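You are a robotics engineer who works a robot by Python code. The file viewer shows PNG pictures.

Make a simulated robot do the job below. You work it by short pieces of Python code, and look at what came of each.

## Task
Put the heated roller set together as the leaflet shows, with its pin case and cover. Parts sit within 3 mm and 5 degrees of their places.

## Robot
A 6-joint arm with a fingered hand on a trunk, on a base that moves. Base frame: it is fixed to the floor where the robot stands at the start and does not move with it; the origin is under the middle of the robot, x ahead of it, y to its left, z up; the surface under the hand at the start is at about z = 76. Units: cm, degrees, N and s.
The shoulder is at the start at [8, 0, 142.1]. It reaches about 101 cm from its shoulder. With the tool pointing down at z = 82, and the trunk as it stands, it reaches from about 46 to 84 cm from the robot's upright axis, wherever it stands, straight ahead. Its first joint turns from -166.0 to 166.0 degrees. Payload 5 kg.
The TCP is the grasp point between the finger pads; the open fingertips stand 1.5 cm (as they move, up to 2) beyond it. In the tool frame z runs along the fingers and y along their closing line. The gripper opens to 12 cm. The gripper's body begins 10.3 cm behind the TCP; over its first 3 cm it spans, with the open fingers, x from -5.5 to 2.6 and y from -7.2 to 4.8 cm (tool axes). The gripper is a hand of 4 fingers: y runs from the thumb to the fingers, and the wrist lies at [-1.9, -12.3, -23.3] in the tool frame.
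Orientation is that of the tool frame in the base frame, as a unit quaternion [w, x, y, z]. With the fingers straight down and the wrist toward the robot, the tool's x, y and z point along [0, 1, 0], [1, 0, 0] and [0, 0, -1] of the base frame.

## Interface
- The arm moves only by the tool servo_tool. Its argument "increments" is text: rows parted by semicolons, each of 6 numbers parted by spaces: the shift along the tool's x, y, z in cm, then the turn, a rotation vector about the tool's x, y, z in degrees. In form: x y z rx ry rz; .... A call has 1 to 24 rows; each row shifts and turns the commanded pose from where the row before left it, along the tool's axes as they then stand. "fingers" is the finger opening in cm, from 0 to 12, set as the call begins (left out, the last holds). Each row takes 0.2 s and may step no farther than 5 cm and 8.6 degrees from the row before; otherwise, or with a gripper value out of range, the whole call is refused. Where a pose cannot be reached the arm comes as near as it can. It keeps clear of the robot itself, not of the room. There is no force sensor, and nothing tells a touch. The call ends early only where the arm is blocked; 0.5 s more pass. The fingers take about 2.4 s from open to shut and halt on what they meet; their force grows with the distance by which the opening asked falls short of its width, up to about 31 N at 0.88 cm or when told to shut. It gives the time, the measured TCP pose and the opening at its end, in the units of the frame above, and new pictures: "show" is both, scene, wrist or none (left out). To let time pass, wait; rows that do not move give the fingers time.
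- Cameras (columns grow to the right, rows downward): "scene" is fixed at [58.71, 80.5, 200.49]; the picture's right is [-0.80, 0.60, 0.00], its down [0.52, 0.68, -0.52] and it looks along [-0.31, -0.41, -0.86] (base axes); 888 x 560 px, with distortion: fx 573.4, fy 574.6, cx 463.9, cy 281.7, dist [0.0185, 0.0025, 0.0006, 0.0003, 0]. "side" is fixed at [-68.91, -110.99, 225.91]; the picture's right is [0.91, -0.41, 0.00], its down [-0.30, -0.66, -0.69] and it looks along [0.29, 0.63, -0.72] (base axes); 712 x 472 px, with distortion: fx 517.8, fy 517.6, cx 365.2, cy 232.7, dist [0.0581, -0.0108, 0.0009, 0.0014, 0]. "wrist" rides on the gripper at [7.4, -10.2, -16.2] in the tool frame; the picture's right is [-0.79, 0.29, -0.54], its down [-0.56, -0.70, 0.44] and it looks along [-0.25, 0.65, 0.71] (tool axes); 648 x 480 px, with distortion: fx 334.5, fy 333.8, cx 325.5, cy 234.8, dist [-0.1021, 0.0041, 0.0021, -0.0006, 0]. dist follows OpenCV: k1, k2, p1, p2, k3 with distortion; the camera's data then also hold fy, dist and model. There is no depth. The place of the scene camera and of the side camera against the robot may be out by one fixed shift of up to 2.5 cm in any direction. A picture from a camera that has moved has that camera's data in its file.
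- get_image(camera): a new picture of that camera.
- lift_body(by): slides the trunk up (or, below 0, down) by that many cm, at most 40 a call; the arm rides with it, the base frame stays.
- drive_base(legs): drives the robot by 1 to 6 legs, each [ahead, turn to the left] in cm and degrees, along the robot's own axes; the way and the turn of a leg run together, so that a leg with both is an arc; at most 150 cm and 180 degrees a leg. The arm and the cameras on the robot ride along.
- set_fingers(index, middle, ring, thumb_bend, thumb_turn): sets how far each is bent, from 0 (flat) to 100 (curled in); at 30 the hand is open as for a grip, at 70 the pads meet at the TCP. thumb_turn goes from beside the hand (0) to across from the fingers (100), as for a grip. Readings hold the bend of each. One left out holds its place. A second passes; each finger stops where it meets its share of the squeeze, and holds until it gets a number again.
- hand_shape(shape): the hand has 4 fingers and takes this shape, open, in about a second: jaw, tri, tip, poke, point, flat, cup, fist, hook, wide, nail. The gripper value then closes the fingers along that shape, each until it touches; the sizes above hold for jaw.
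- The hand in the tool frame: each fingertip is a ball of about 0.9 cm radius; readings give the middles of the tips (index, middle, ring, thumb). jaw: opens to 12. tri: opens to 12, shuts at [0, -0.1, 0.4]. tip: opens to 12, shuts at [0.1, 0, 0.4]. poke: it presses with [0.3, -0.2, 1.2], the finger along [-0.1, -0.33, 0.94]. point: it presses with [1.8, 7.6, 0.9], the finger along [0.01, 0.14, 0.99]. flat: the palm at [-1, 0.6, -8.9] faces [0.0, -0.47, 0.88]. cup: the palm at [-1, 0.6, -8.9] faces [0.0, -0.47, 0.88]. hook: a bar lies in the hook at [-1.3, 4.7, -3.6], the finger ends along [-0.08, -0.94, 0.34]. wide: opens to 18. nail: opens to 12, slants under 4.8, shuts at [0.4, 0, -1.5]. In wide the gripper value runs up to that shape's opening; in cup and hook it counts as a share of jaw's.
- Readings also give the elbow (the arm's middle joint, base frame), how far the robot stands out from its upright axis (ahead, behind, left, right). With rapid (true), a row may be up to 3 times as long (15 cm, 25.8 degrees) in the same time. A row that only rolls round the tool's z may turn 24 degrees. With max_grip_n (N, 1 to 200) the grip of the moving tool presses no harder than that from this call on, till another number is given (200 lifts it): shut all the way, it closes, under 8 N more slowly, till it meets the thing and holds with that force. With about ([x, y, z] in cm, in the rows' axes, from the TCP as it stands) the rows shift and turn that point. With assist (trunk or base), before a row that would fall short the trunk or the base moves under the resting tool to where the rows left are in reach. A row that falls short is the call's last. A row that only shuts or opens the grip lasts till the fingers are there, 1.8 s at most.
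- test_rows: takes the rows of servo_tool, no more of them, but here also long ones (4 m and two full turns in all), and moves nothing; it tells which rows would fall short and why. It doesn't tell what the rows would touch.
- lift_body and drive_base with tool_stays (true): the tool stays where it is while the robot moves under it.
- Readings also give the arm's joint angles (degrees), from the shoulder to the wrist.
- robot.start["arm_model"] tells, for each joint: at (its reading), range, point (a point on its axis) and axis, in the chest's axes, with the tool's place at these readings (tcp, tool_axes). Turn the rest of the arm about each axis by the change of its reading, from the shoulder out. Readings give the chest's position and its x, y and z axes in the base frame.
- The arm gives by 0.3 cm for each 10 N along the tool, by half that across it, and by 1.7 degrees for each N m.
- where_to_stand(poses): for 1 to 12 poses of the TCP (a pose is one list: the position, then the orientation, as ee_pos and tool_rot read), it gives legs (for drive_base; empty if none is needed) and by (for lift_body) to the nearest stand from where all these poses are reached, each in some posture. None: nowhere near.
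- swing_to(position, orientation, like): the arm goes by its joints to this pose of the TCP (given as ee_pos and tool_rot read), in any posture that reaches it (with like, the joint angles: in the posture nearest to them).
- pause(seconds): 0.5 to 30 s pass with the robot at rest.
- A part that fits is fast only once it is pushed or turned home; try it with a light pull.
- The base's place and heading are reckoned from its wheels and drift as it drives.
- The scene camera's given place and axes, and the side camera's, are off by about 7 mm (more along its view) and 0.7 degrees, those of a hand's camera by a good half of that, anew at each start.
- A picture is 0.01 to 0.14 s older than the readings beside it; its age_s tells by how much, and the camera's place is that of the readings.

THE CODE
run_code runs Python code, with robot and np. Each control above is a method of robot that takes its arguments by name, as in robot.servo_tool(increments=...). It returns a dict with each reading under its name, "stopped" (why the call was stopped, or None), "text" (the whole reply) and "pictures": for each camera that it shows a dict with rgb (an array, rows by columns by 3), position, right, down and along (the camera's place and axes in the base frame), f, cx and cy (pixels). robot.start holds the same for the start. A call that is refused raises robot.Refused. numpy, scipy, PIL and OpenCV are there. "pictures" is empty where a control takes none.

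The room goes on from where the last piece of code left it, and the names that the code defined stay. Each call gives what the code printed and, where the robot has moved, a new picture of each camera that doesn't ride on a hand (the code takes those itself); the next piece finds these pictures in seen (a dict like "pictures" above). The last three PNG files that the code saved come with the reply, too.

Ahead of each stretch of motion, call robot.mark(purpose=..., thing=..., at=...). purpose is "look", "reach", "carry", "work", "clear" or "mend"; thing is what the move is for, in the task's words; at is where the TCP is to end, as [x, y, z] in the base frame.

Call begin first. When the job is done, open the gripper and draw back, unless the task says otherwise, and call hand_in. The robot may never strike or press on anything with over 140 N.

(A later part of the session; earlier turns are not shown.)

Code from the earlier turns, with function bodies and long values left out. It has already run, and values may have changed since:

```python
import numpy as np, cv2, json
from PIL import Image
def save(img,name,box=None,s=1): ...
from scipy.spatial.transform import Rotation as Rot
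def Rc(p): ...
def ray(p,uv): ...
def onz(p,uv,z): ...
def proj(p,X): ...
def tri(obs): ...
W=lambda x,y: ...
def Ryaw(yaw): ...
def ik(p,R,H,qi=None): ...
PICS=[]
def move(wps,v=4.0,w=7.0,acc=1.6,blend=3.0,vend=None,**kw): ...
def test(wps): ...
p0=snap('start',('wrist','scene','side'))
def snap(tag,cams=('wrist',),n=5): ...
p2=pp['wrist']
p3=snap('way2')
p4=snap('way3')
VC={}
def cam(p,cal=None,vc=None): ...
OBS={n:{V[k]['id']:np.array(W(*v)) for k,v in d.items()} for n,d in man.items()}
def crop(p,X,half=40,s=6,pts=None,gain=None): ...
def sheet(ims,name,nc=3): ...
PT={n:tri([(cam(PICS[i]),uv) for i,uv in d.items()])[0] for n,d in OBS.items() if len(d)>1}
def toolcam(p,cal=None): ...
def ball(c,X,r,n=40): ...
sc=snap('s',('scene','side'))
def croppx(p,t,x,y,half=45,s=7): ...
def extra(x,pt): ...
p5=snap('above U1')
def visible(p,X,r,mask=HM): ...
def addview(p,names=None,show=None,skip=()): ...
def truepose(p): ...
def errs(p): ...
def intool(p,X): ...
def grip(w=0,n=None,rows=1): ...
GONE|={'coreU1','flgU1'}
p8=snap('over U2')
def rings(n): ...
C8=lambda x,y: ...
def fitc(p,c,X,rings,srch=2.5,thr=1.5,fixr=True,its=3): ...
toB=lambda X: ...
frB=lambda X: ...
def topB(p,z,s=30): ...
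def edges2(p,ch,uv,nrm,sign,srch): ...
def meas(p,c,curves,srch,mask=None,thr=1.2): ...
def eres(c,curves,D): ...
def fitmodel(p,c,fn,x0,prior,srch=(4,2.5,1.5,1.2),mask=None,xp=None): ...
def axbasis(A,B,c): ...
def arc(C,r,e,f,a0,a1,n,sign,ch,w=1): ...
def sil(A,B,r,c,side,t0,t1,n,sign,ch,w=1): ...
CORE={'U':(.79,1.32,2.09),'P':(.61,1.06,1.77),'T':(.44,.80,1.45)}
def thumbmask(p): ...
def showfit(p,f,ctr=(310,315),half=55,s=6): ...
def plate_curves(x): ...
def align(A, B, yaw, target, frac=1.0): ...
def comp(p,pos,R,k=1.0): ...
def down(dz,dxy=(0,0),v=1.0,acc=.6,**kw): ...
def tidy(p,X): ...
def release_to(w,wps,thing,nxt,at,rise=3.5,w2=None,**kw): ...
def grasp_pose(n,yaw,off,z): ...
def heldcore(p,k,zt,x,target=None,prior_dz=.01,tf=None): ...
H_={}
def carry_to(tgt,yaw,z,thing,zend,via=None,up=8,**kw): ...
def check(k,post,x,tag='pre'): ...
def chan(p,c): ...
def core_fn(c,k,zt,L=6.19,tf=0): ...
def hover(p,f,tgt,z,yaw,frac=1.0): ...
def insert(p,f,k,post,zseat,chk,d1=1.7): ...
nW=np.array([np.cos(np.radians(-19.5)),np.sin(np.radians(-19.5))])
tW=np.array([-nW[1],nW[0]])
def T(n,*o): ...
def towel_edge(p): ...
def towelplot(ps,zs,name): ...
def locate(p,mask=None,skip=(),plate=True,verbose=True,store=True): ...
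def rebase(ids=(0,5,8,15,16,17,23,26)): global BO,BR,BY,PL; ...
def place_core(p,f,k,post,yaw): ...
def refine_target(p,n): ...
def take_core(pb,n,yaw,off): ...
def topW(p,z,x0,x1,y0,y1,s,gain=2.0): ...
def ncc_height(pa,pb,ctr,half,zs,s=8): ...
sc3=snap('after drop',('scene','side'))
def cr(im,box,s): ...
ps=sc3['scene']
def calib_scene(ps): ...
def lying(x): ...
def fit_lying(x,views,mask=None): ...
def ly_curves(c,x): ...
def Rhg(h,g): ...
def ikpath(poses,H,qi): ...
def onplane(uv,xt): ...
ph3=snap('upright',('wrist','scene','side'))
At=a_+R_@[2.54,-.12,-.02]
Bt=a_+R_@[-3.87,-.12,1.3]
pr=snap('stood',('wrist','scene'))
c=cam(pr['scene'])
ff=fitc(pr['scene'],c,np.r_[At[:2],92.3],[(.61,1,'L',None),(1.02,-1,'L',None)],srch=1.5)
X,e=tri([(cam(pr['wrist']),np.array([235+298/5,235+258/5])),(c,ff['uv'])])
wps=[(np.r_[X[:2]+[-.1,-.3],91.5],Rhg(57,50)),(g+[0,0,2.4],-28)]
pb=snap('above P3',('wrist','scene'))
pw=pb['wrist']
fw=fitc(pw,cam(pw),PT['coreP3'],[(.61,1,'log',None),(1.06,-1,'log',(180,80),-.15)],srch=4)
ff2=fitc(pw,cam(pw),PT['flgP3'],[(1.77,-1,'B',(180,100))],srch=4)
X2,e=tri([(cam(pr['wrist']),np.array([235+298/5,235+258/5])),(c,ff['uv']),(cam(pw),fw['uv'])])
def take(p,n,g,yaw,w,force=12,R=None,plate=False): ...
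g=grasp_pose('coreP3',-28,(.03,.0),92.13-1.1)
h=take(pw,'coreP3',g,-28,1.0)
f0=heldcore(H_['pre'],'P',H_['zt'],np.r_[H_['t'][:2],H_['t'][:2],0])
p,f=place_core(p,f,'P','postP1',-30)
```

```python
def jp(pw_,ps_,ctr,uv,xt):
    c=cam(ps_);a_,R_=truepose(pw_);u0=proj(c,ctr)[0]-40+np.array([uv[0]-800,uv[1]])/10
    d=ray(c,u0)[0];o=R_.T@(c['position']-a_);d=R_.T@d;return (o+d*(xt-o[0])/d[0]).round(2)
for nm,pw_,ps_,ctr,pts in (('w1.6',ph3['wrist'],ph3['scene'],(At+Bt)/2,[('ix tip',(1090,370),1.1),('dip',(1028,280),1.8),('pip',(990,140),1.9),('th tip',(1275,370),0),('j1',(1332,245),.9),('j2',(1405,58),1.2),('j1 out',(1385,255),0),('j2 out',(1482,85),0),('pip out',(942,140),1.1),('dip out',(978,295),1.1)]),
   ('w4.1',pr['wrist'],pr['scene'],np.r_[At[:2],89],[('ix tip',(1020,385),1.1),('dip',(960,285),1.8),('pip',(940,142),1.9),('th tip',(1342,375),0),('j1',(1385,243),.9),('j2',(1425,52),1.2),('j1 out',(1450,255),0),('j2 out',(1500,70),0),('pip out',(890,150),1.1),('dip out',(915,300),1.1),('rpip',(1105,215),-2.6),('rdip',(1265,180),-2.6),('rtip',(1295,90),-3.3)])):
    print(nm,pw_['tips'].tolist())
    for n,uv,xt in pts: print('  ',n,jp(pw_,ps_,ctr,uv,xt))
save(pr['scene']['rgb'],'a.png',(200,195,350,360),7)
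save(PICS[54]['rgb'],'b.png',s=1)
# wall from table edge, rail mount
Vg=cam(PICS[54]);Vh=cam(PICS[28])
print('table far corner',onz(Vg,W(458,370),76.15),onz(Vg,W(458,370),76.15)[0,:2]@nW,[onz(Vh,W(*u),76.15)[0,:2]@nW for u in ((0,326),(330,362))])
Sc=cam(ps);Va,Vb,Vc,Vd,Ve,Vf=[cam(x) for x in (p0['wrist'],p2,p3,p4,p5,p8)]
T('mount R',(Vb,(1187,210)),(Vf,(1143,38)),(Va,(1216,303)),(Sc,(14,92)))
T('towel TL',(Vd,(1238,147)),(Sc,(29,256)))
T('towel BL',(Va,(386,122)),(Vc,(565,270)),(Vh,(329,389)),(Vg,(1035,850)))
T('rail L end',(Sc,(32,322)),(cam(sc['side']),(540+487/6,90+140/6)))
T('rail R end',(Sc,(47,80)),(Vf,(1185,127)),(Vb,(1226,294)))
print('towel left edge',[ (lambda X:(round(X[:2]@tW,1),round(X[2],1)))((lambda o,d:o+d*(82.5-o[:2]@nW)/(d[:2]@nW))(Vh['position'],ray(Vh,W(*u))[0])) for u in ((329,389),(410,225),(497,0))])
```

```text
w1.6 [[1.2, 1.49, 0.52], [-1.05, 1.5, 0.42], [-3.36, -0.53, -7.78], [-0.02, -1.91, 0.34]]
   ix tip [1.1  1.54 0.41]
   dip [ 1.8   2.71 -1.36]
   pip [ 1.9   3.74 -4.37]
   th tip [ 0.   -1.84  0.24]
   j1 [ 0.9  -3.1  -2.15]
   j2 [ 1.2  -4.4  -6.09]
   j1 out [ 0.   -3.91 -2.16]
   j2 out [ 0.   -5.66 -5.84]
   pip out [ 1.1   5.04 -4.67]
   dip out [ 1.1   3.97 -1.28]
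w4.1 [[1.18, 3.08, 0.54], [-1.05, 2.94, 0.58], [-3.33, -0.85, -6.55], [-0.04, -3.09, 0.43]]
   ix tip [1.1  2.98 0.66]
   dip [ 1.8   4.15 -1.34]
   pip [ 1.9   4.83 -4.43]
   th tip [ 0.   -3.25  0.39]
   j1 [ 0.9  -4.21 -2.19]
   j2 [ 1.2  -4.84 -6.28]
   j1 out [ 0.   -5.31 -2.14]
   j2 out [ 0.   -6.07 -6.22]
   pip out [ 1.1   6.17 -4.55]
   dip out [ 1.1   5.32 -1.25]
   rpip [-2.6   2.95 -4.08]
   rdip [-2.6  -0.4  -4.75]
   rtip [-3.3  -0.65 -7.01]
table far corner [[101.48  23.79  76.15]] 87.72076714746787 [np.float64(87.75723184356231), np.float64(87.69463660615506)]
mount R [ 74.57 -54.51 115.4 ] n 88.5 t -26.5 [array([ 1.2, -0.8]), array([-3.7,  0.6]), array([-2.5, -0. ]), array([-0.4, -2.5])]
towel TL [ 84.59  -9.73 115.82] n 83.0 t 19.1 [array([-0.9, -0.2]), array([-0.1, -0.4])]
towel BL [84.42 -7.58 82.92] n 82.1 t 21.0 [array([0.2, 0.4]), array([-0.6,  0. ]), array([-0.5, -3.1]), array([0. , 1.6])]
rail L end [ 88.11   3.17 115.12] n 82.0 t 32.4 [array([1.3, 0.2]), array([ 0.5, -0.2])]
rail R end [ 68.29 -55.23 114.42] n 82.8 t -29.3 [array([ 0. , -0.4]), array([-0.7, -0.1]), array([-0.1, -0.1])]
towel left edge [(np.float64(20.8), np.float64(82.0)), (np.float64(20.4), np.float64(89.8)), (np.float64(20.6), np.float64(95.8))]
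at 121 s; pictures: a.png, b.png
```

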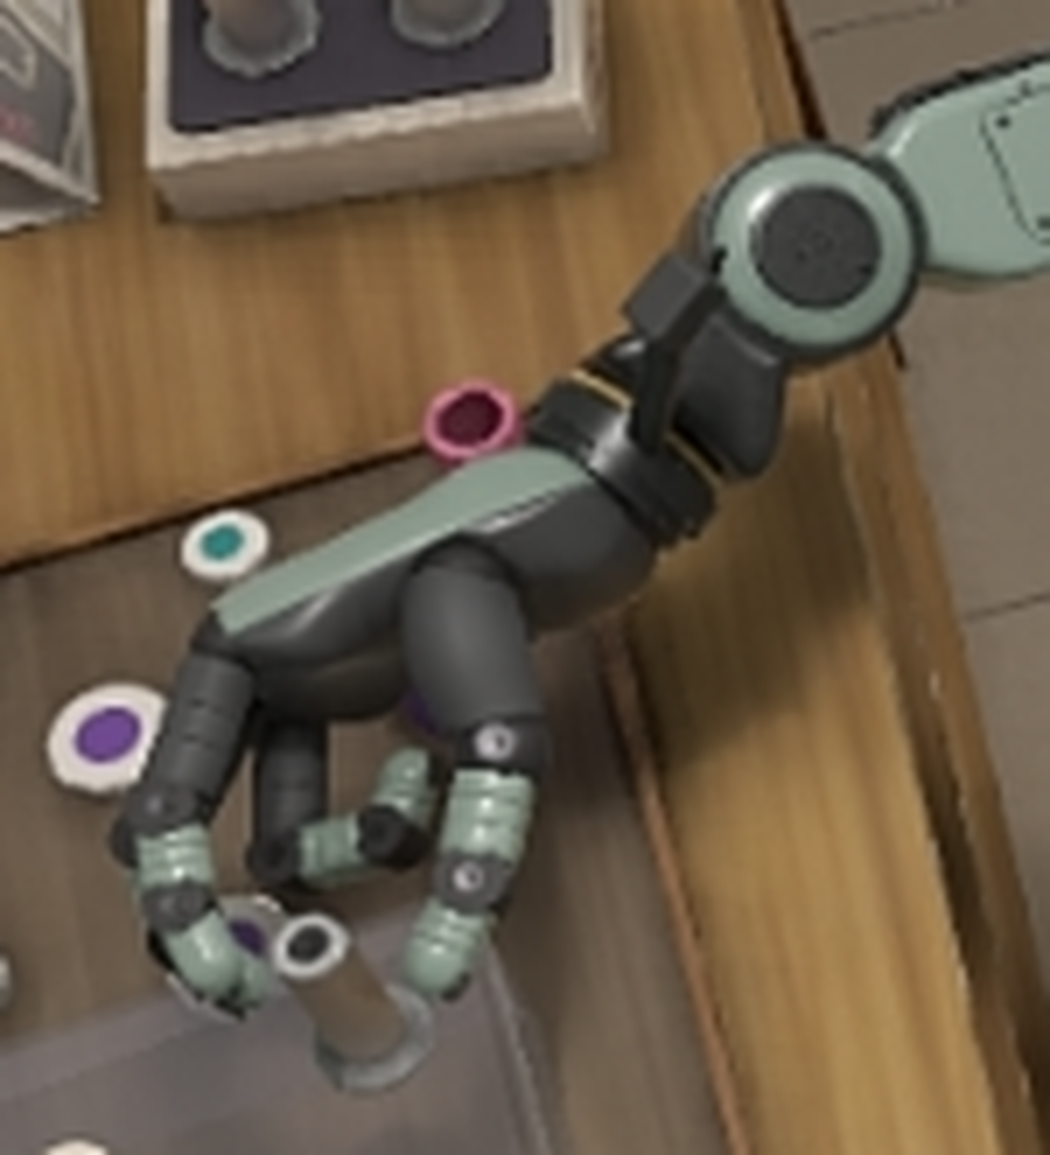

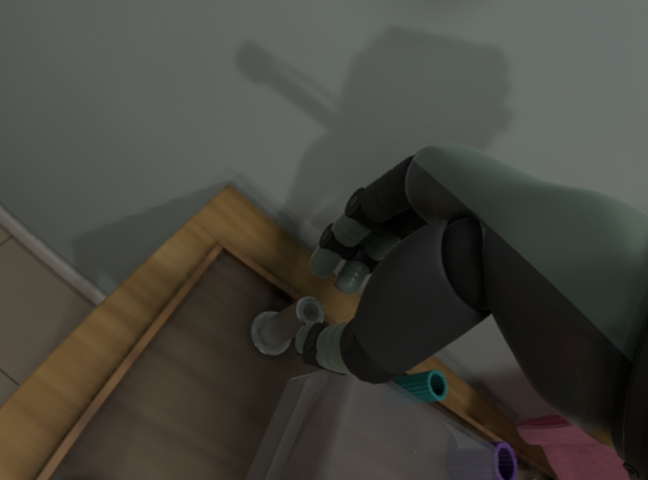

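```python
def hand_spheres(w):
    s=w/2+.9;o=[]
    def chain(pts,n=4):
        for a,b in zip(pts[:-1],pts[1:]):
            for t in np.linspace(0,1,n): o.append(np.array(a)*(1-t)+np.array(b)*t)
    for x,xm in((1.1,1.0),(-1.1,-1.3)): chain([(x,s,.5,.88),(x,s+1.2,-1.35,1.05),(x,3.75+.75*(s-1.5),-4.45,1.25),(xm,3.2,-9.4,1.6)])
    chain([(0,-s,.35,.88),(0,-(3.05+.85*(s-1.85)),-2.15,1.02),(0,-(4.4+.33*(s-1.85)),-6.2,1.3),(0,-4,-9,1.9),(0,-3.8,-11.5,1.9)])
    chain([(-3.3,-.7,-7,.9),(-3.3,-.4,-4.75,1),(-3.3,2.95,-4.1,1.1),(-3.6,3,-9.4,1.6)],3)
    for x0,x1 in((.7,-.6),(-1.5,-1.9),(-3.8,-3.1)): chain([(x0,2.2,-10.8,2.1),(x1,-7,-17.5,2.9)],6)
    chain([(-1.9,-9.5,-19.6,3.4),(-1.9,-13,-24.2,4),(-1.9,-16.5,-28.9,5.5)],3)
    chain([(7.4,-11.1,-17.4,2.2),(4.5,-11,-19,1)],2)
    return np.array(o)
def sd_cyl(X,c,r,z1):
    a=np.linalg.norm(X[:,:2]-c[:2],axis=1)-r;b=X[:,2]-z1
    return np.where((a>0)&(b>0),np.hypot(a,b),np.maximum(a,b))
def sd_box(X,c,yaw,hx,hy,z1,z0=0):
    L=(X[:,:2]-np.array(c)[:2])@Rot.from_euler('z',yaw,degrees=True).as_matrix()[:2,:2]
    q=np.c_[np.abs(L)-[hx,hy],np.abs(X[:,2]-(z0+z1)/2)-(z1-z0)/2];return np.linalg.norm(np.maximum(q,0),axis=1)+np.minimum(q.max(1),0)
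nt=lambda n,t:n*nW+t*tW
RAD={'slvU':1.9,'slvP':1.61,'slvT':1.35,'capU':2.2,'capP':1.87,'capT':1.5}
STAGE={k:1 for k in ['U1','U2','T1','T2','P1','P2']}
BOX={'c':(70,-18.3),'yaw':-1,'z':81.3}
COV={'c':PT['knob'][:2].copy(),'yaw':-14.3}
def obstacles(X,skip=()):
    o={}
    for n in PT:
        if n[:4] in RAD and n not in GONE and n not in skip: o[n]=sd_cyl(X,PT[n],RAD[n[:4]],PT[n][2])
    for k,st in STAGE.items():
        if 'post'+k in skip: continue
        c=PT['post'+k];d=sd_cyl(X,c,CORE[k[0]][1],87.1)
        if st>=2: d=np.minimum(d,sd_cyl(X,c,RAD['slv'+k[0]],86.5))
        if st>=3: d=np.minimum(d,sd_cyl(X,c,RAD['cap'+k[0]],87.7))
        o['post'+k]=d
    if 'cover' not in skip: o['cover']=sd_box(X,COV['c'],COV['yaw'],12.55,7.5,85.7);o['knob']=sd_cyl(X,PT['knob'],1.55,88.2)
    if 'box' not in skip: o['box']=sd_box(X,BOX['c'],BOX['yaw'],3.1,1.5,BOX['z'])
    o['towel']=sd_box(X,nt(84,2.5),-19.5,2.8,18.4,116.5,81.5);o['rail']=sd_box(X,nt(82.8,2),-19.5,1.1,31,116.2,114);o['rail2']=sd_box(X,nt(83,75),-19.5,1.1,28,116.2,114)
    o['wall']=88.5-X[:,:2]@nW
    o['leaflet']=np.maximum((np.c_[X[:,:2]@nW-64,X[:,2]-76]@np.array([-.895,.447])),X[:,:2]@tW+13)
    return o
def clear(pos,R,w,skip=(),k=3,S_=None):
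    S_=hand_spheres(w) if S_ is None else S_;X=pos+S_[:,:3]@R.T
    d=sorted((round(float((v-S_[:,3]).min()),2),n) for n,v in obstacles(X,skip).items());return d[:k]
def Rypr(yaw,pitch=0,roll=0): return Ryaw(yaw)@Rot.from_euler('xy',[pitch,roll],degrees=True).as_matrix()
def reach(pos,R,H=133):
    az=np.degrees(np.arctan2(pos[1],pos[0]-8));dy=np.degrees(np.arctan2(R[1,1],R[0,1]))-az
    q,e=ik(pos,R,H,np.array([-az+dy*.3,30,80,dy*.6,-80,-dy*.7]));return ('el%d w%d'%(q[2],q[4])) if e<.05 else '--'
WG={'U':3.53,'P':2.95,'T':2.37}
for n in ['slvP1','slvU1','slvT2','slvP2','slvU2','slvT1']:
    print(n)
    for yaw in ((-90,-80,-70,-60,-45,30,40,45,50,60) if n in('slvU2','slvT1') else (-30,-15,0,15,30)):
        pos=PT[n]-[0,0,.85];print('  ',yaw,clear(pos,Ryaw(yaw),WG[n[3]]+.9,[n]),reach(pos,Ryaw(yaw)),reach(pos,Ryaw(yaw),125))
```

```text
slvP1
   -30 [(4.05, 'slvU1'), (5.3, 'capT1'), (9.59, 'capU1')] el125 w-82 el134 w-97
   -15 [(3.18, 'slvU1'), (5.27, 'capT1'), (9.35, 'capU1')] el125 w-81 el134 w-96
   0 [(2.16, 'slvU1'), (5.21, 'capT1'), (9.46, 'capU1')] el123 w-84 el132 w-98
   15 [(1.31, 'slvU1'), (5.4, 'capT1'), (9.36, 'capU1')] el120 w-89 el128 w-102
   30 [(0.84, 'slvU1'), (5.8, 'capT1'), (9.45, 'capU1')] el115 w-96 el124 w-108
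slvU1
   -30 [(3.88, 'slvP1'), (6.06, 'capT1'), (6.07, 'capU1')] el119 w-84 el128 w-98
   -15 [(4.04, 'slvP1'), (5.98, 'capU1'), (6.43, 'capU2')] el120 w-81 el128 w-95
   0 [(3.63, 'slvP1'), (6.03, 'capU1'), (6.14, 'capU2')] el119 w-81 el127 w-96
   15 [(2.71, 'slvP1'), (6.12, 'capU2'), (6.36, 'capU1')] el116 w-85 el125 w-98
   30 [(1.93, 'slvP1'), (6.16, 'capU2'), (6.82, 'cover')] el112 w-91 el120 w-103
slvT2
   -30 [(-0.65, 'cover'), (1.11, 'slvP2'), (2.45, 'capP2')] el80 w-87 el88 w-97
   -15 [(-0.01, 'cover'), (0.34, 'slvP2'), (2.49, 'capP2')] el85 w-81 el93 w-91
   0 [(-0.01, 'slvP2'), (0.27, 'cover'), (2.63, 'capP2')] el88 w-76 el96 w-87
   15 [(0.22, 'slvP2'), (0.47, 'cover'), (2.89, 'capP2')] el89 w-73 el97 w-85
   30 [(0.02, 'slvP2'), (0.38, 'cover'), (3.26, 'capP2')] el87 w-73 el95 w-85
slvP2
   -30 [(2.53, 'slvT2'), (2.77, 'cover'), (6.26, 'capP2')] el62 w-80 el72 w-90
   -15 [(1.67, 'slvT2'), (3.41, 'cover'), (5.97, 'capP2')] el69 w-74 el78 w-85
   0 [(0.98, 'slvT2'), (3.59, 'cover'), (5.9, 'capP2')] el72 w-70 el81 w-81
   15 [(0.65, 'slvT2'), (3.81, 'cover'), (6.06, 'capP2')] el73 w-67 el82 w-79
   30 [(0.8, 'slvT2'), (3.59, 'cover'), (6.43, 'capP2')] el71 w-67 el80 w-79
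slvU2
   -90 [(-1.05, 'towel'), (0.28, 'cover'), (4.72, 'wall')] -- el29 w-93
   -80 [(-1.76, 'towel'), (0.52, 'cover'), (5.54, 'wall')] el22 w-79 el44 w-93
   -70 [(-2.36, 'towel'), (0.88, 'cover'), (4.94, 'wall')] el39 w-79 el53 w-91
   -60 [(-2.82, 'towel'), (1.36, 'cover'), (4.46, 'wall')] el49 w-77 el60 w-87
   -45 [(-2.36, 'towel'), (2.28, 'cover'), (3.99, 'wall')] el58 w-72 el68 w-83
   30 [(-2.38, 'towel'), (2.1, 'cover'), (3.77, 'wall')] el51 w-67 el62 w-78
   40 [(-2.7, 'towel'), (1.23, 'cover'), (3.61, 'slvT1')] el43 w-69 el56 w-80
   45 [(-2.7, 'towel'), (0.79, 'cover'), (3.58, 'slvT1')] el37 w-69 el52 w-81
   50 [(-2.39, 'towel'), (0.37, 'cover'), (2.7, 'rail')] el29 w-69 el47 w-82
   60 [(-2.72, 'towel'), (-0.36, 'cover'), (0.26, 'rail')] -- el35 w-83
slvT1
   -90 [(-0.5, 'cover'), (2.49, 'wall'), (3.81, 'slvU2')] -- --
   -80 [(-0.37, 'cover'), (3.53, 'wall'), (4.19, 'slvU2')] -- --
   -70 [(-0.28, 'cover'), (2.98, 'wall'), (4.17, 'slvU2')] -- --
   -60 [(-0.52, 'cover'), (2.56, 'wall'), (4.32, 'slvU2')] -- el24 w-76
   -45 [(-1.16, 'cover'), (2.15, 'wall'), (4.56, 'towel')] el22 w-60 el44 w-75
   30 [(-0.59, 'cover'), (1.54, 'wall'), (1.76, 'towel')] el25 w-52 el45 w-67
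   40 [(-0.1, 'cover'), (0.86, 'towel'), (1.47, 'wall')] -- el35 w-67
   45 [(0.05, 'towel'), (0.15, 'cover'), (1.48, 'wall')] -- el27 w-67
   50 [(-0.88, 'towel'), (0.44, 'cover'), (0.76, 'rail')] -- --
   60 [(-3.7, 'towel'), (-1.27, 'rail'), (1.1, 'cover')] -- --
at 121 s; pictures: none, as the robot has not moved
```

```python
def search(n,w,depth,yaws,pitches,rolls,skip=(),Hs=(133,125),top=8,minc=.2):
    S_=hand_spheres(w);res=[]
    for yaw in yaws:
        for pi in pitches:
            for ro in rolls:
                R=Rypr(yaw,pi,ro);pos=PT[n]-[0,0,depth]-R@[0,0,.45]
                c=clear(pos,R,w,[n]+list(skip),2,S_)
                if c[0][0]>minc: res.append((min(c[0][0],1.2)-.03*abs(pi)-.008*abs(ro),yaw,pi,ro,c,pos,R))
    res.sort(key=lambda r:-r[0]);k=0
    for r in res[:120]:
        rr=[reach(r[5],r[6],H) for H in Hs]
        if rr[-1]!='--' or rr[0]!='--':
            print('  ',r[1:5],rr);k+=1
            if k>=top: break
print('slvT2');search('slvT2',3.2,1.2,range(-20,50,10),(0,),range(-30,31,10),['slvP2'])
print('slvU2');search('slvU2',4.3,1.2,range(-110,71,10),(-20,-10,0,10,20),range(-40,41,10),top=12)
print('slvT1');search('slvT1',3.1,1.1,range(-100,71,10),(-20,-10,0,10,20),range(-40,41,10),['slvU2'],Hs=(133,125,118),top=12)
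print(Rypr(0,20,0)[:,2],Rypr(0,0,20)[:,2])
```

```text
slvT2
   (0, 0, -10, [(1.37, 'cover'), (2.72, 'capP2')]) ['el84 w-79', 'el92 w-90']
   (10, 0, -10, [(1.43, 'cover'), (2.88, 'capP2')]) ['el86 w-76', 'el94 w-87']
   (20, 0, -10, [(1.55, 'cover'), (3.08, 'capP2')]) ['el88 w-73', 'el96 w-85']
   (-10, 0, -10, [(1.16, 'cover'), (2.62, 'capP2')]) ['el80 w-83', 'el88 w-93']
   (-20, 0, -20, [(1.64, 'cover'), (2.56, 'capP2')]) ['el65 w-90', 'el75 w-99']
   (-10, 0, -20, [(2.13, 'cover'), (2.62, 'capP2')]) ['el72 w-86', 'el81 w-95']
   (0, 0, -20, [(2.4, 'cover'), (2.71, 'capP2')]) ['el78 w-81', 'el86 w-91']
   (10, 0, -20, [(2.41, 'cover'), (2.87, 'capP2')]) ['el83 w-77', 'el91 w-87']
slvU2
   (-110, 10, 10, [(0.9, 'towel'), (1.02, 'cover')]) ['el18 w-82', 'el42 w-99']
   (-110, 10, 20, [(0.87, 'towel'), (0.94, 'cover')]) ['el45 w-86', 'el57 w-97']
   (10, 0, -30, [(0.58, 'towel'), (1.14, 'cover')]) ['el67 w-58', 'el77 w-69']
   (20, 10, -30, [(0.85, 'cover'), (0.89, 'towel')]) ['el61 w-63', 'el71 w-74']
   (-110, 10, 30, [(0.82, 'towel'), (0.83, 'cover')]) ['el55 w-81', 'el67 w-91']
   (70, -20, -30, [(1.09, 'cover'), (1.43, 'towel')]) ['el43 w-71', 'el59 w-78']
   (-100, 0, 10, [(0.26, 'cover'), (0.38, 'towel')]) ['--', 'el41 w-96']
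   (-110, 20, 10, [(0.84, 'towel'), (1.75, 'cover')]) ['el39 w-87', 'el52 w-99']
   (70, -20, -40, [(1.06, 'cover'), (1.65, 'towel')]) ['el51 w-68', 'el66 w-74']
   (30, 0, -20, [(0.24, 'towel'), (0.35, 'cover')]) ['el68 w-61', 'el77 w-72']
   (-100, 0, 20, [(0.23, 'cover'), (0.47, 'towel')]) ['el42 w-84', 'el56 w-94']
   (-110, 20, 20, [(0.81, 'towel'), (1.68, 'cover')]) ['el55 w-85', 'el66 w-96']
slvT1
   (60, 0, -10, [(0.35, 'cover'), (1.0, 'towel')]) ['--', 'el35 w-70', 'el45 w-80']
   (60, 10, -10, [(0.63, 'cover'), (0.82, 'towel')]) ['--', 'el23 w-68', 'el37 w-80']
   (50, 20, -10, [(0.55, 'cover'), (1.23, 'rail')]) ['--', '--', 'el15 w-72']
   (40, 20, -10, [(0.3, 'cover'), (1.1, 'wall')]) ['--', '--', 'el18 w-72']
[-0.34  0.   -0.94] [ 0.    0.34 -0.94]
at 121 s; pictures: none, as the robot has not moved
```

```python
GONE|={'coreP3','flgP3'}
g=grasp_pose('slvP1',-20,(.03,.08),PT['slvP1'][2]-.9)
q=release_to(3.2,[((44,-24,91.5),-25),(g+[0,0,7],-20),(g+[0,0,3.2],-20)],'medium roller core','pink roller sleeve',g,rise=4.8,blend=4,w2=4.3)
pb=snap('above slvP1');locate(pb);refine_target(pb,'slvP1')
SLV={'U':(1.36,1.87),'P':(1.11,1.59),'T':(.85,1.33)}
def slv_fn(c,k,zt,L):
    rb,ro=SLV[k]
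    def fn(x):
        A=np.r_[x[:2],zt];B=np.r_[x[2:4],zt+L+x[4]];u,e,f=axbasis(A,B,c)
        return [arc(A,rb,e,f,0,354,60,1,'max'),arc(A,ro-.06,e,f,-70,70,30,-1,'max',.4),arc(B,ro,e,f,-85,85,60,0,'rgb'),sil(A,B,ro,c,1,.1,.95,30,0,'rgb'),sil(A,B,ro,c,-1,.1,.95,30,0,'rgb')]
    return fn
def heldslv(p,k,zt,x,target=None,freeL=False):
    c=toolcam(p);L=H_.get('L',5.2)
    f=fitmodel(p,c,slv_fn(c,k,zt,L),x,np.array([1,1,1,1,.0003]),mask=thumbmask(p),xp=np.r_[x[:4],0])
    x=f['x'];A=np.r_[x[:2],zt];Bf=np.r_[x[2:4],zt+L];B=A+(Bf-A)*5.6/L
    f['A'],f['B']=A,B;a,Rr=truepose(p);f['wA'],f['wB']=a+Rr@A,a+Rr@B
    print('held',x,'rms %.2f'%f['rms'],f['n'],*(['top',f['wA']-np.r_[target[:2],0],'bottom',f['wB']-np.r_[target[:2],0]] if target is not None else []))
    return f
def slv_len(p,n):
    c=cam(p);k=n[3];A=PT[n]
    def fn(x):
        B=np.r_[A[:2],A[2]-x[0]];u,e,f=axbasis(A,B,c)
        return [arc(B,x[1],e,f,-85,85,60,0,'rgb'),sil(A,B,x[1],c,1,.1,.95,30,0,'rgb'),sil(A,B,x[1],c,-1,.1,.95,30,0,'rgb')]
    f=fitmodel(p,c,fn,[5.2,SLV[k][1]],np.array([2,.3]),mask=thumbmask(p));print('length',f['x'],f['rms']);return f
fl=slv_len(pb,'slvP1')
Image.fromarray(showfit(pb,fl,(295,325),60,8)).save('a.png')
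```

```text
open 3.3 122.7
t 125.8 pos [49.09, -11.66, 84.69] err [-0.15  0.04 -0.01] rot err [-0.32  0.06 -0.2 ] w 4.18 H 132.99 stop None q [17.6, -5.3, 0.0, 129.6, -1.8, -87.3, 2.0]
view 78 vc [-0.11  0.03 -0.01  0.22  0.05  0.01] sd [0.02 0.02 0.02] plate n 37 rms 0.25 capU1[-0.  -0.1] capU2[0.  0.2] capT2[-0.  0.] capP1[ 0.1 -0.4] slvU1[-0.2 -0.3] slvU2[-0.1  0.1]
  true-cmd [-0.16  0.02  0.07] [-0.07  0.1  -0.13]
target shift [-0.02 -0.01  0.  ] rms 0.17 38
length [5.33 1.6 ] 0.17044322154725572
at 126 s; pictures: scene, side, a.png
```

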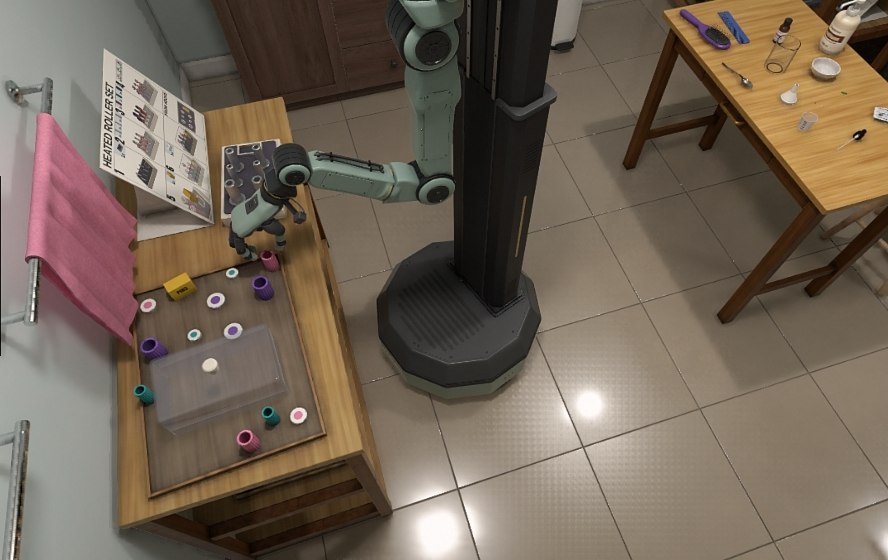

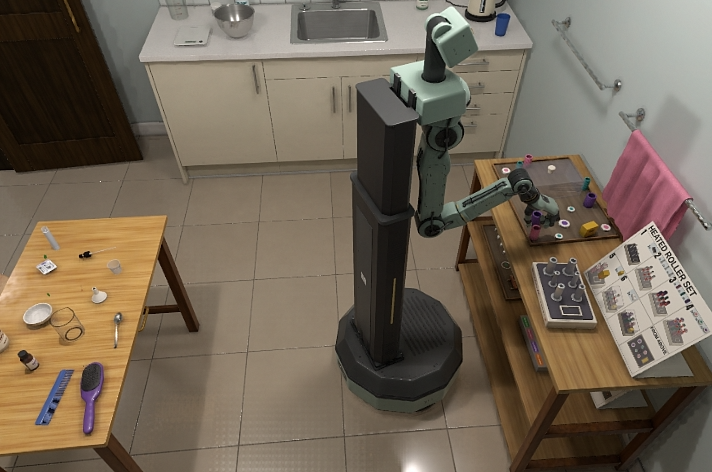

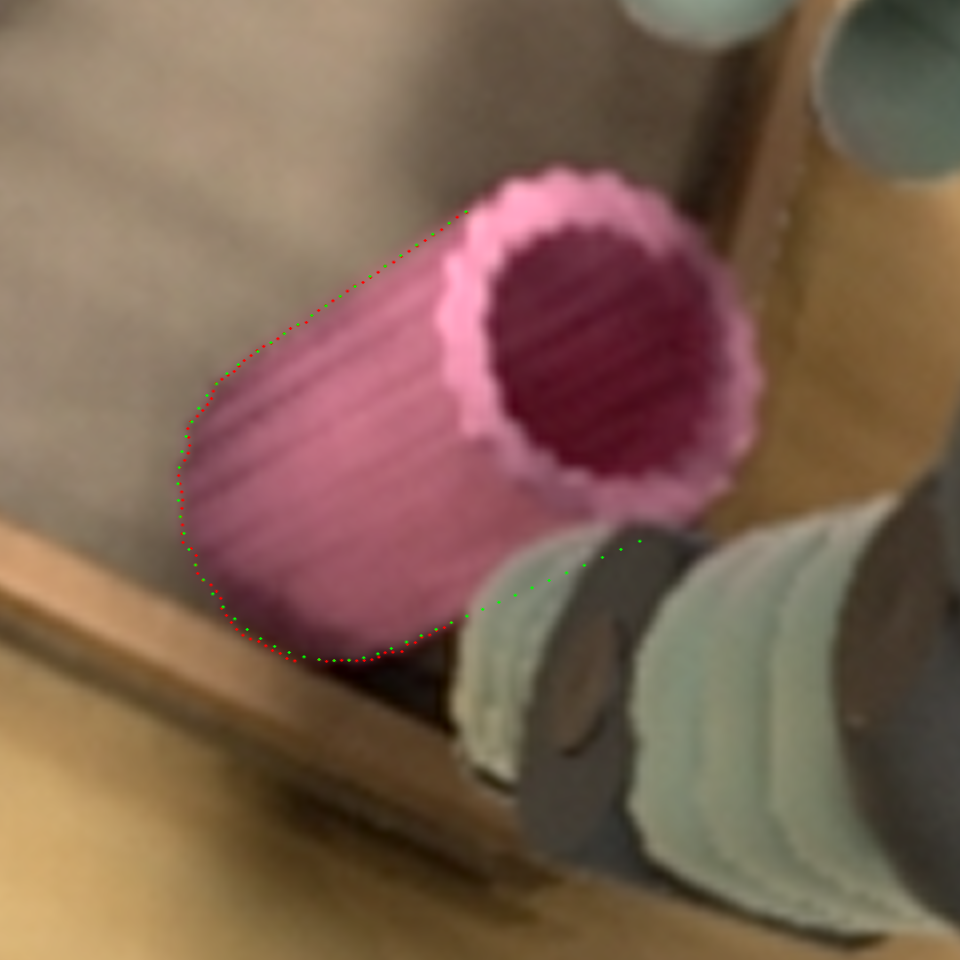

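```python
WC={'U':2.62,'P':2.05,'T':1.5}
def take_slv(pb,n,yaw,R=None,depth=1.35,off=(.03,.1)):
    k=n[3];R=Ryaw(yaw) if R is None else R
    g=PT[n]-[0,0,depth]-R@np.r_[off,.45]
    h=take(pb,n,g,yaw,WC[k],12,R)
    H_['L']=5.3
    f0=heldslv(H_['pre'],k,H_['zt'],np.r_[H_['t'][:2],intool(H_['pre'],PT[n]-[0,0,5.3])[:2],0]);f=heldslv(h,k,H_['zt'],f0['x'])
    sheet([showfit(H_['pre'],f0),showfit(h,f)],'b.png',2)
    assert np.abs(f['x'][:4]-f0['x'][:4]).max()<.5 and h['gw']>WC[k]+.12,'grip'
    return f
def checks(k,post,x,tag='pre'):
    p=snap(tag+' slv '+post);locate(p);f=heldslv(p,k,H_['zt'],x,PT[post]);return p,f
f=take_slv(pb,'slvP1',-20)
carry_to(PT['postP2']+[-.05,-.15,0],-28,(95,93.5),'pink roller sleeve',85.6,via=[((47,-24,94.8),-23)],up=9,v=4.2)
p,f=checks('P','postP2',f['x']);print(p['tips'].tolist())
sheet([showfit(p,f),crop(p,(290,360),110,3)],'a.png',2)
```

```text
t 126.9 pos [49.24, -11.57, 81.49] err [-0.12  0.16  0.06] rot err [-0.32  0.07 -0.34] w 4.18 H 132.99 stop None q [17.4, -7.2, 0.0, 125.6, -1.9, -81.4, 2.3]
view 79 vc [-0.01  0.1  -0.02 -0.02  0.03  0.06] sd [0.03 0.01 0.03] plate n 0 rms 0.00 capU1[-0.1  0. ] capU2[-0.1  0. ] capT2[0.1 0. ] capP1[ 0. -0.] slvU1[ 0.1 -0.1]
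  true-cmd [-0.08  0.08  0.1 ] [-0.31  0.14 -0.24]
in tool [-0.06  0.04 -0.87]
t 128.0 pos [49.24, -11.57, 81.49] err [-0.12  0.16  0.06] rot err [-0.32  0.07 -0.34] w 2.56 H 132.99 stop None q [17.5, -7.2, 0.0, 125.7, -1.9, -81.4, 2.3]
[[1.12, 1.85, 0.49], [-1.04, 2.01, 0.46], [-3.3, -0.78, -6.84], [0.09, -2.32, 0.29]]
held [-0.01  0.07 -0.    0.02 -0.  ] rms 0.22 [45, 19, 44, 30, 1]
held [ 0.01  0.04 -0.06 -0.01  0.  ] rms 0.22 [33, 16, 44, 30, 0]
t 131.0 pos [41.98, -43.57, 93.43] err [-0.16  0.14 -0.07] rot err [-0.06  0.1   0.1 ] w 1.85 H 132.99 stop None q [60.7, 20.9, 0.0, 112.6, 19.3, -100.6, -23.5]
view 81 vc [ 0.02 -0.06  0.01  0.02 -0.04  0.07] sd [0.01 0.02 0.02] plate n 85 rms 0.05 capP1[ 0. -0.]
  true-cmd [-0.14 -0.02  0.03] [-0.    0.05  0.17]
held [ 0.13  0.22 -0.09 -0.01  0.  ] rms 0.28 [18, 7, 26, 12, 0] top [ 0.07 -0.16 94.4 ] bottom [-0.27 -0.25 88.8 ]
[[1.14, 1.89, 0.53], [-1.15, 1.95, 0.53], [-3.23, -0.78, -6.48], [0.03, -2.15, 0.45]]
at 131 s; pictures: scene, side, b.png, a.png
```

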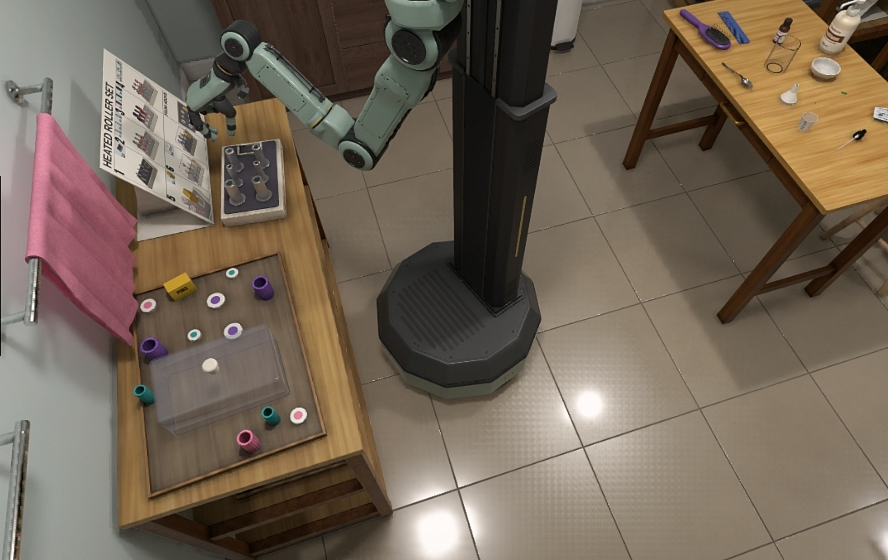

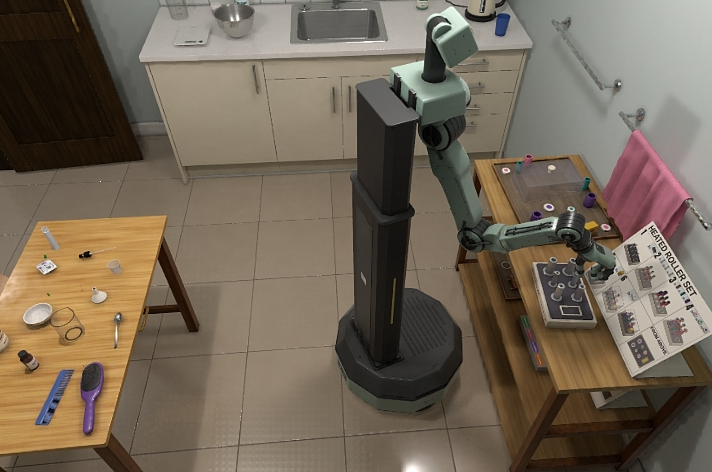

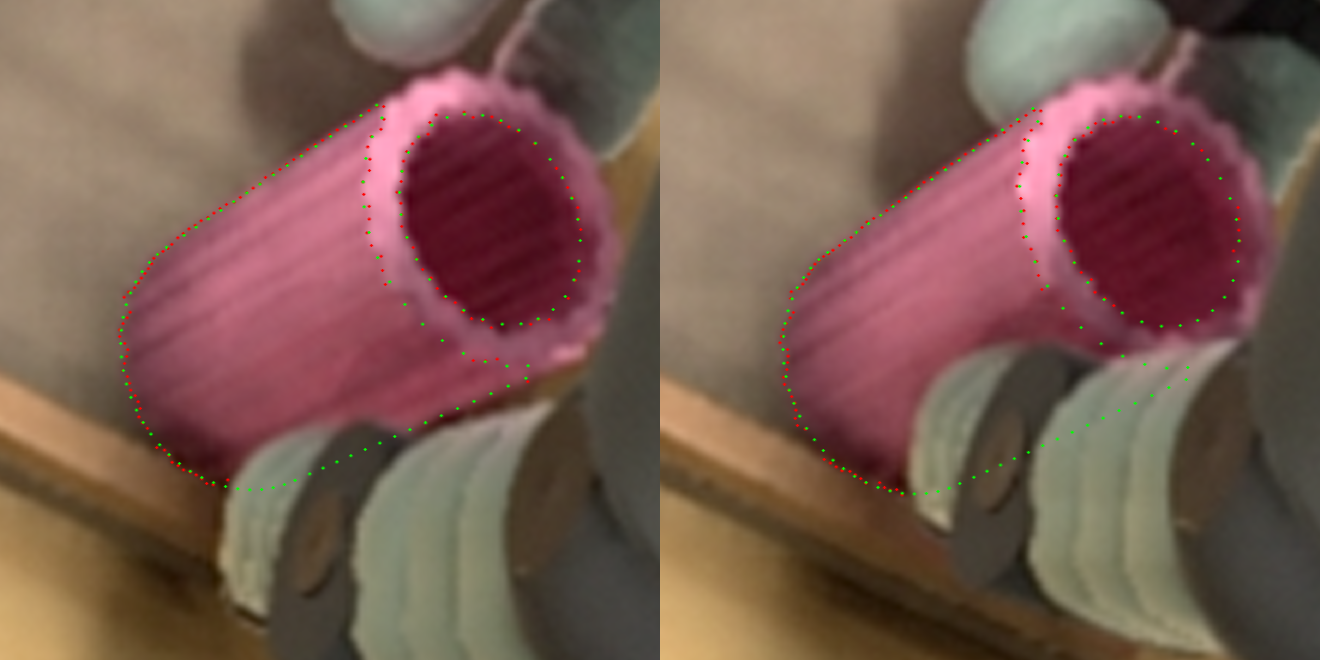

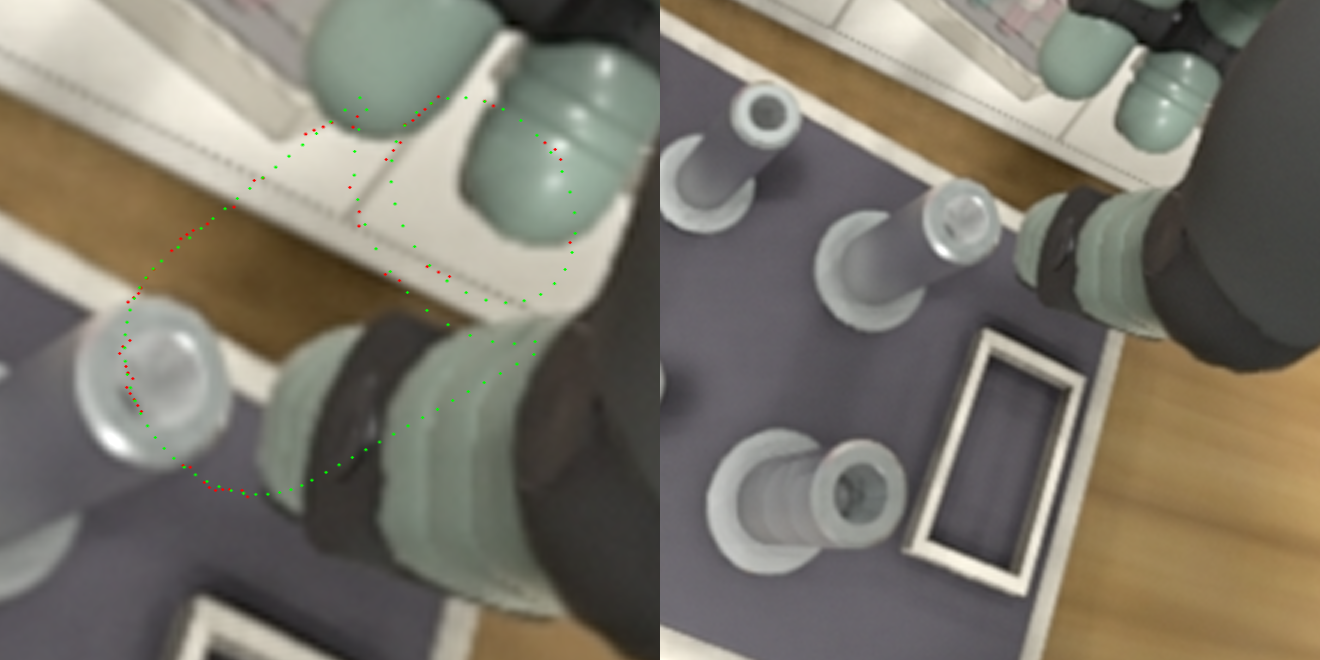

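```python
sc4=snap('after drop2',('scene','side','wrist'))
def dimg(a,b):
    k=np.median(a/np.maximum(b,1));return np.clip(128+2.5*(b*k-a),0,255).astype(np.uint8)
sheet([sc4['scene']['rgb'],dimg(sc3['scene']['f32'],sc4['scene']['f32'])],'a.png',1)
sheet([cr(sc4['side']['f32'],(300,130,712,472),3)],'b.png',1)
save(sc4['wrist']['rgb'],'c.png',s=2)
```

```text
at 132 s; pictures: a.png, b.png, c.png
```

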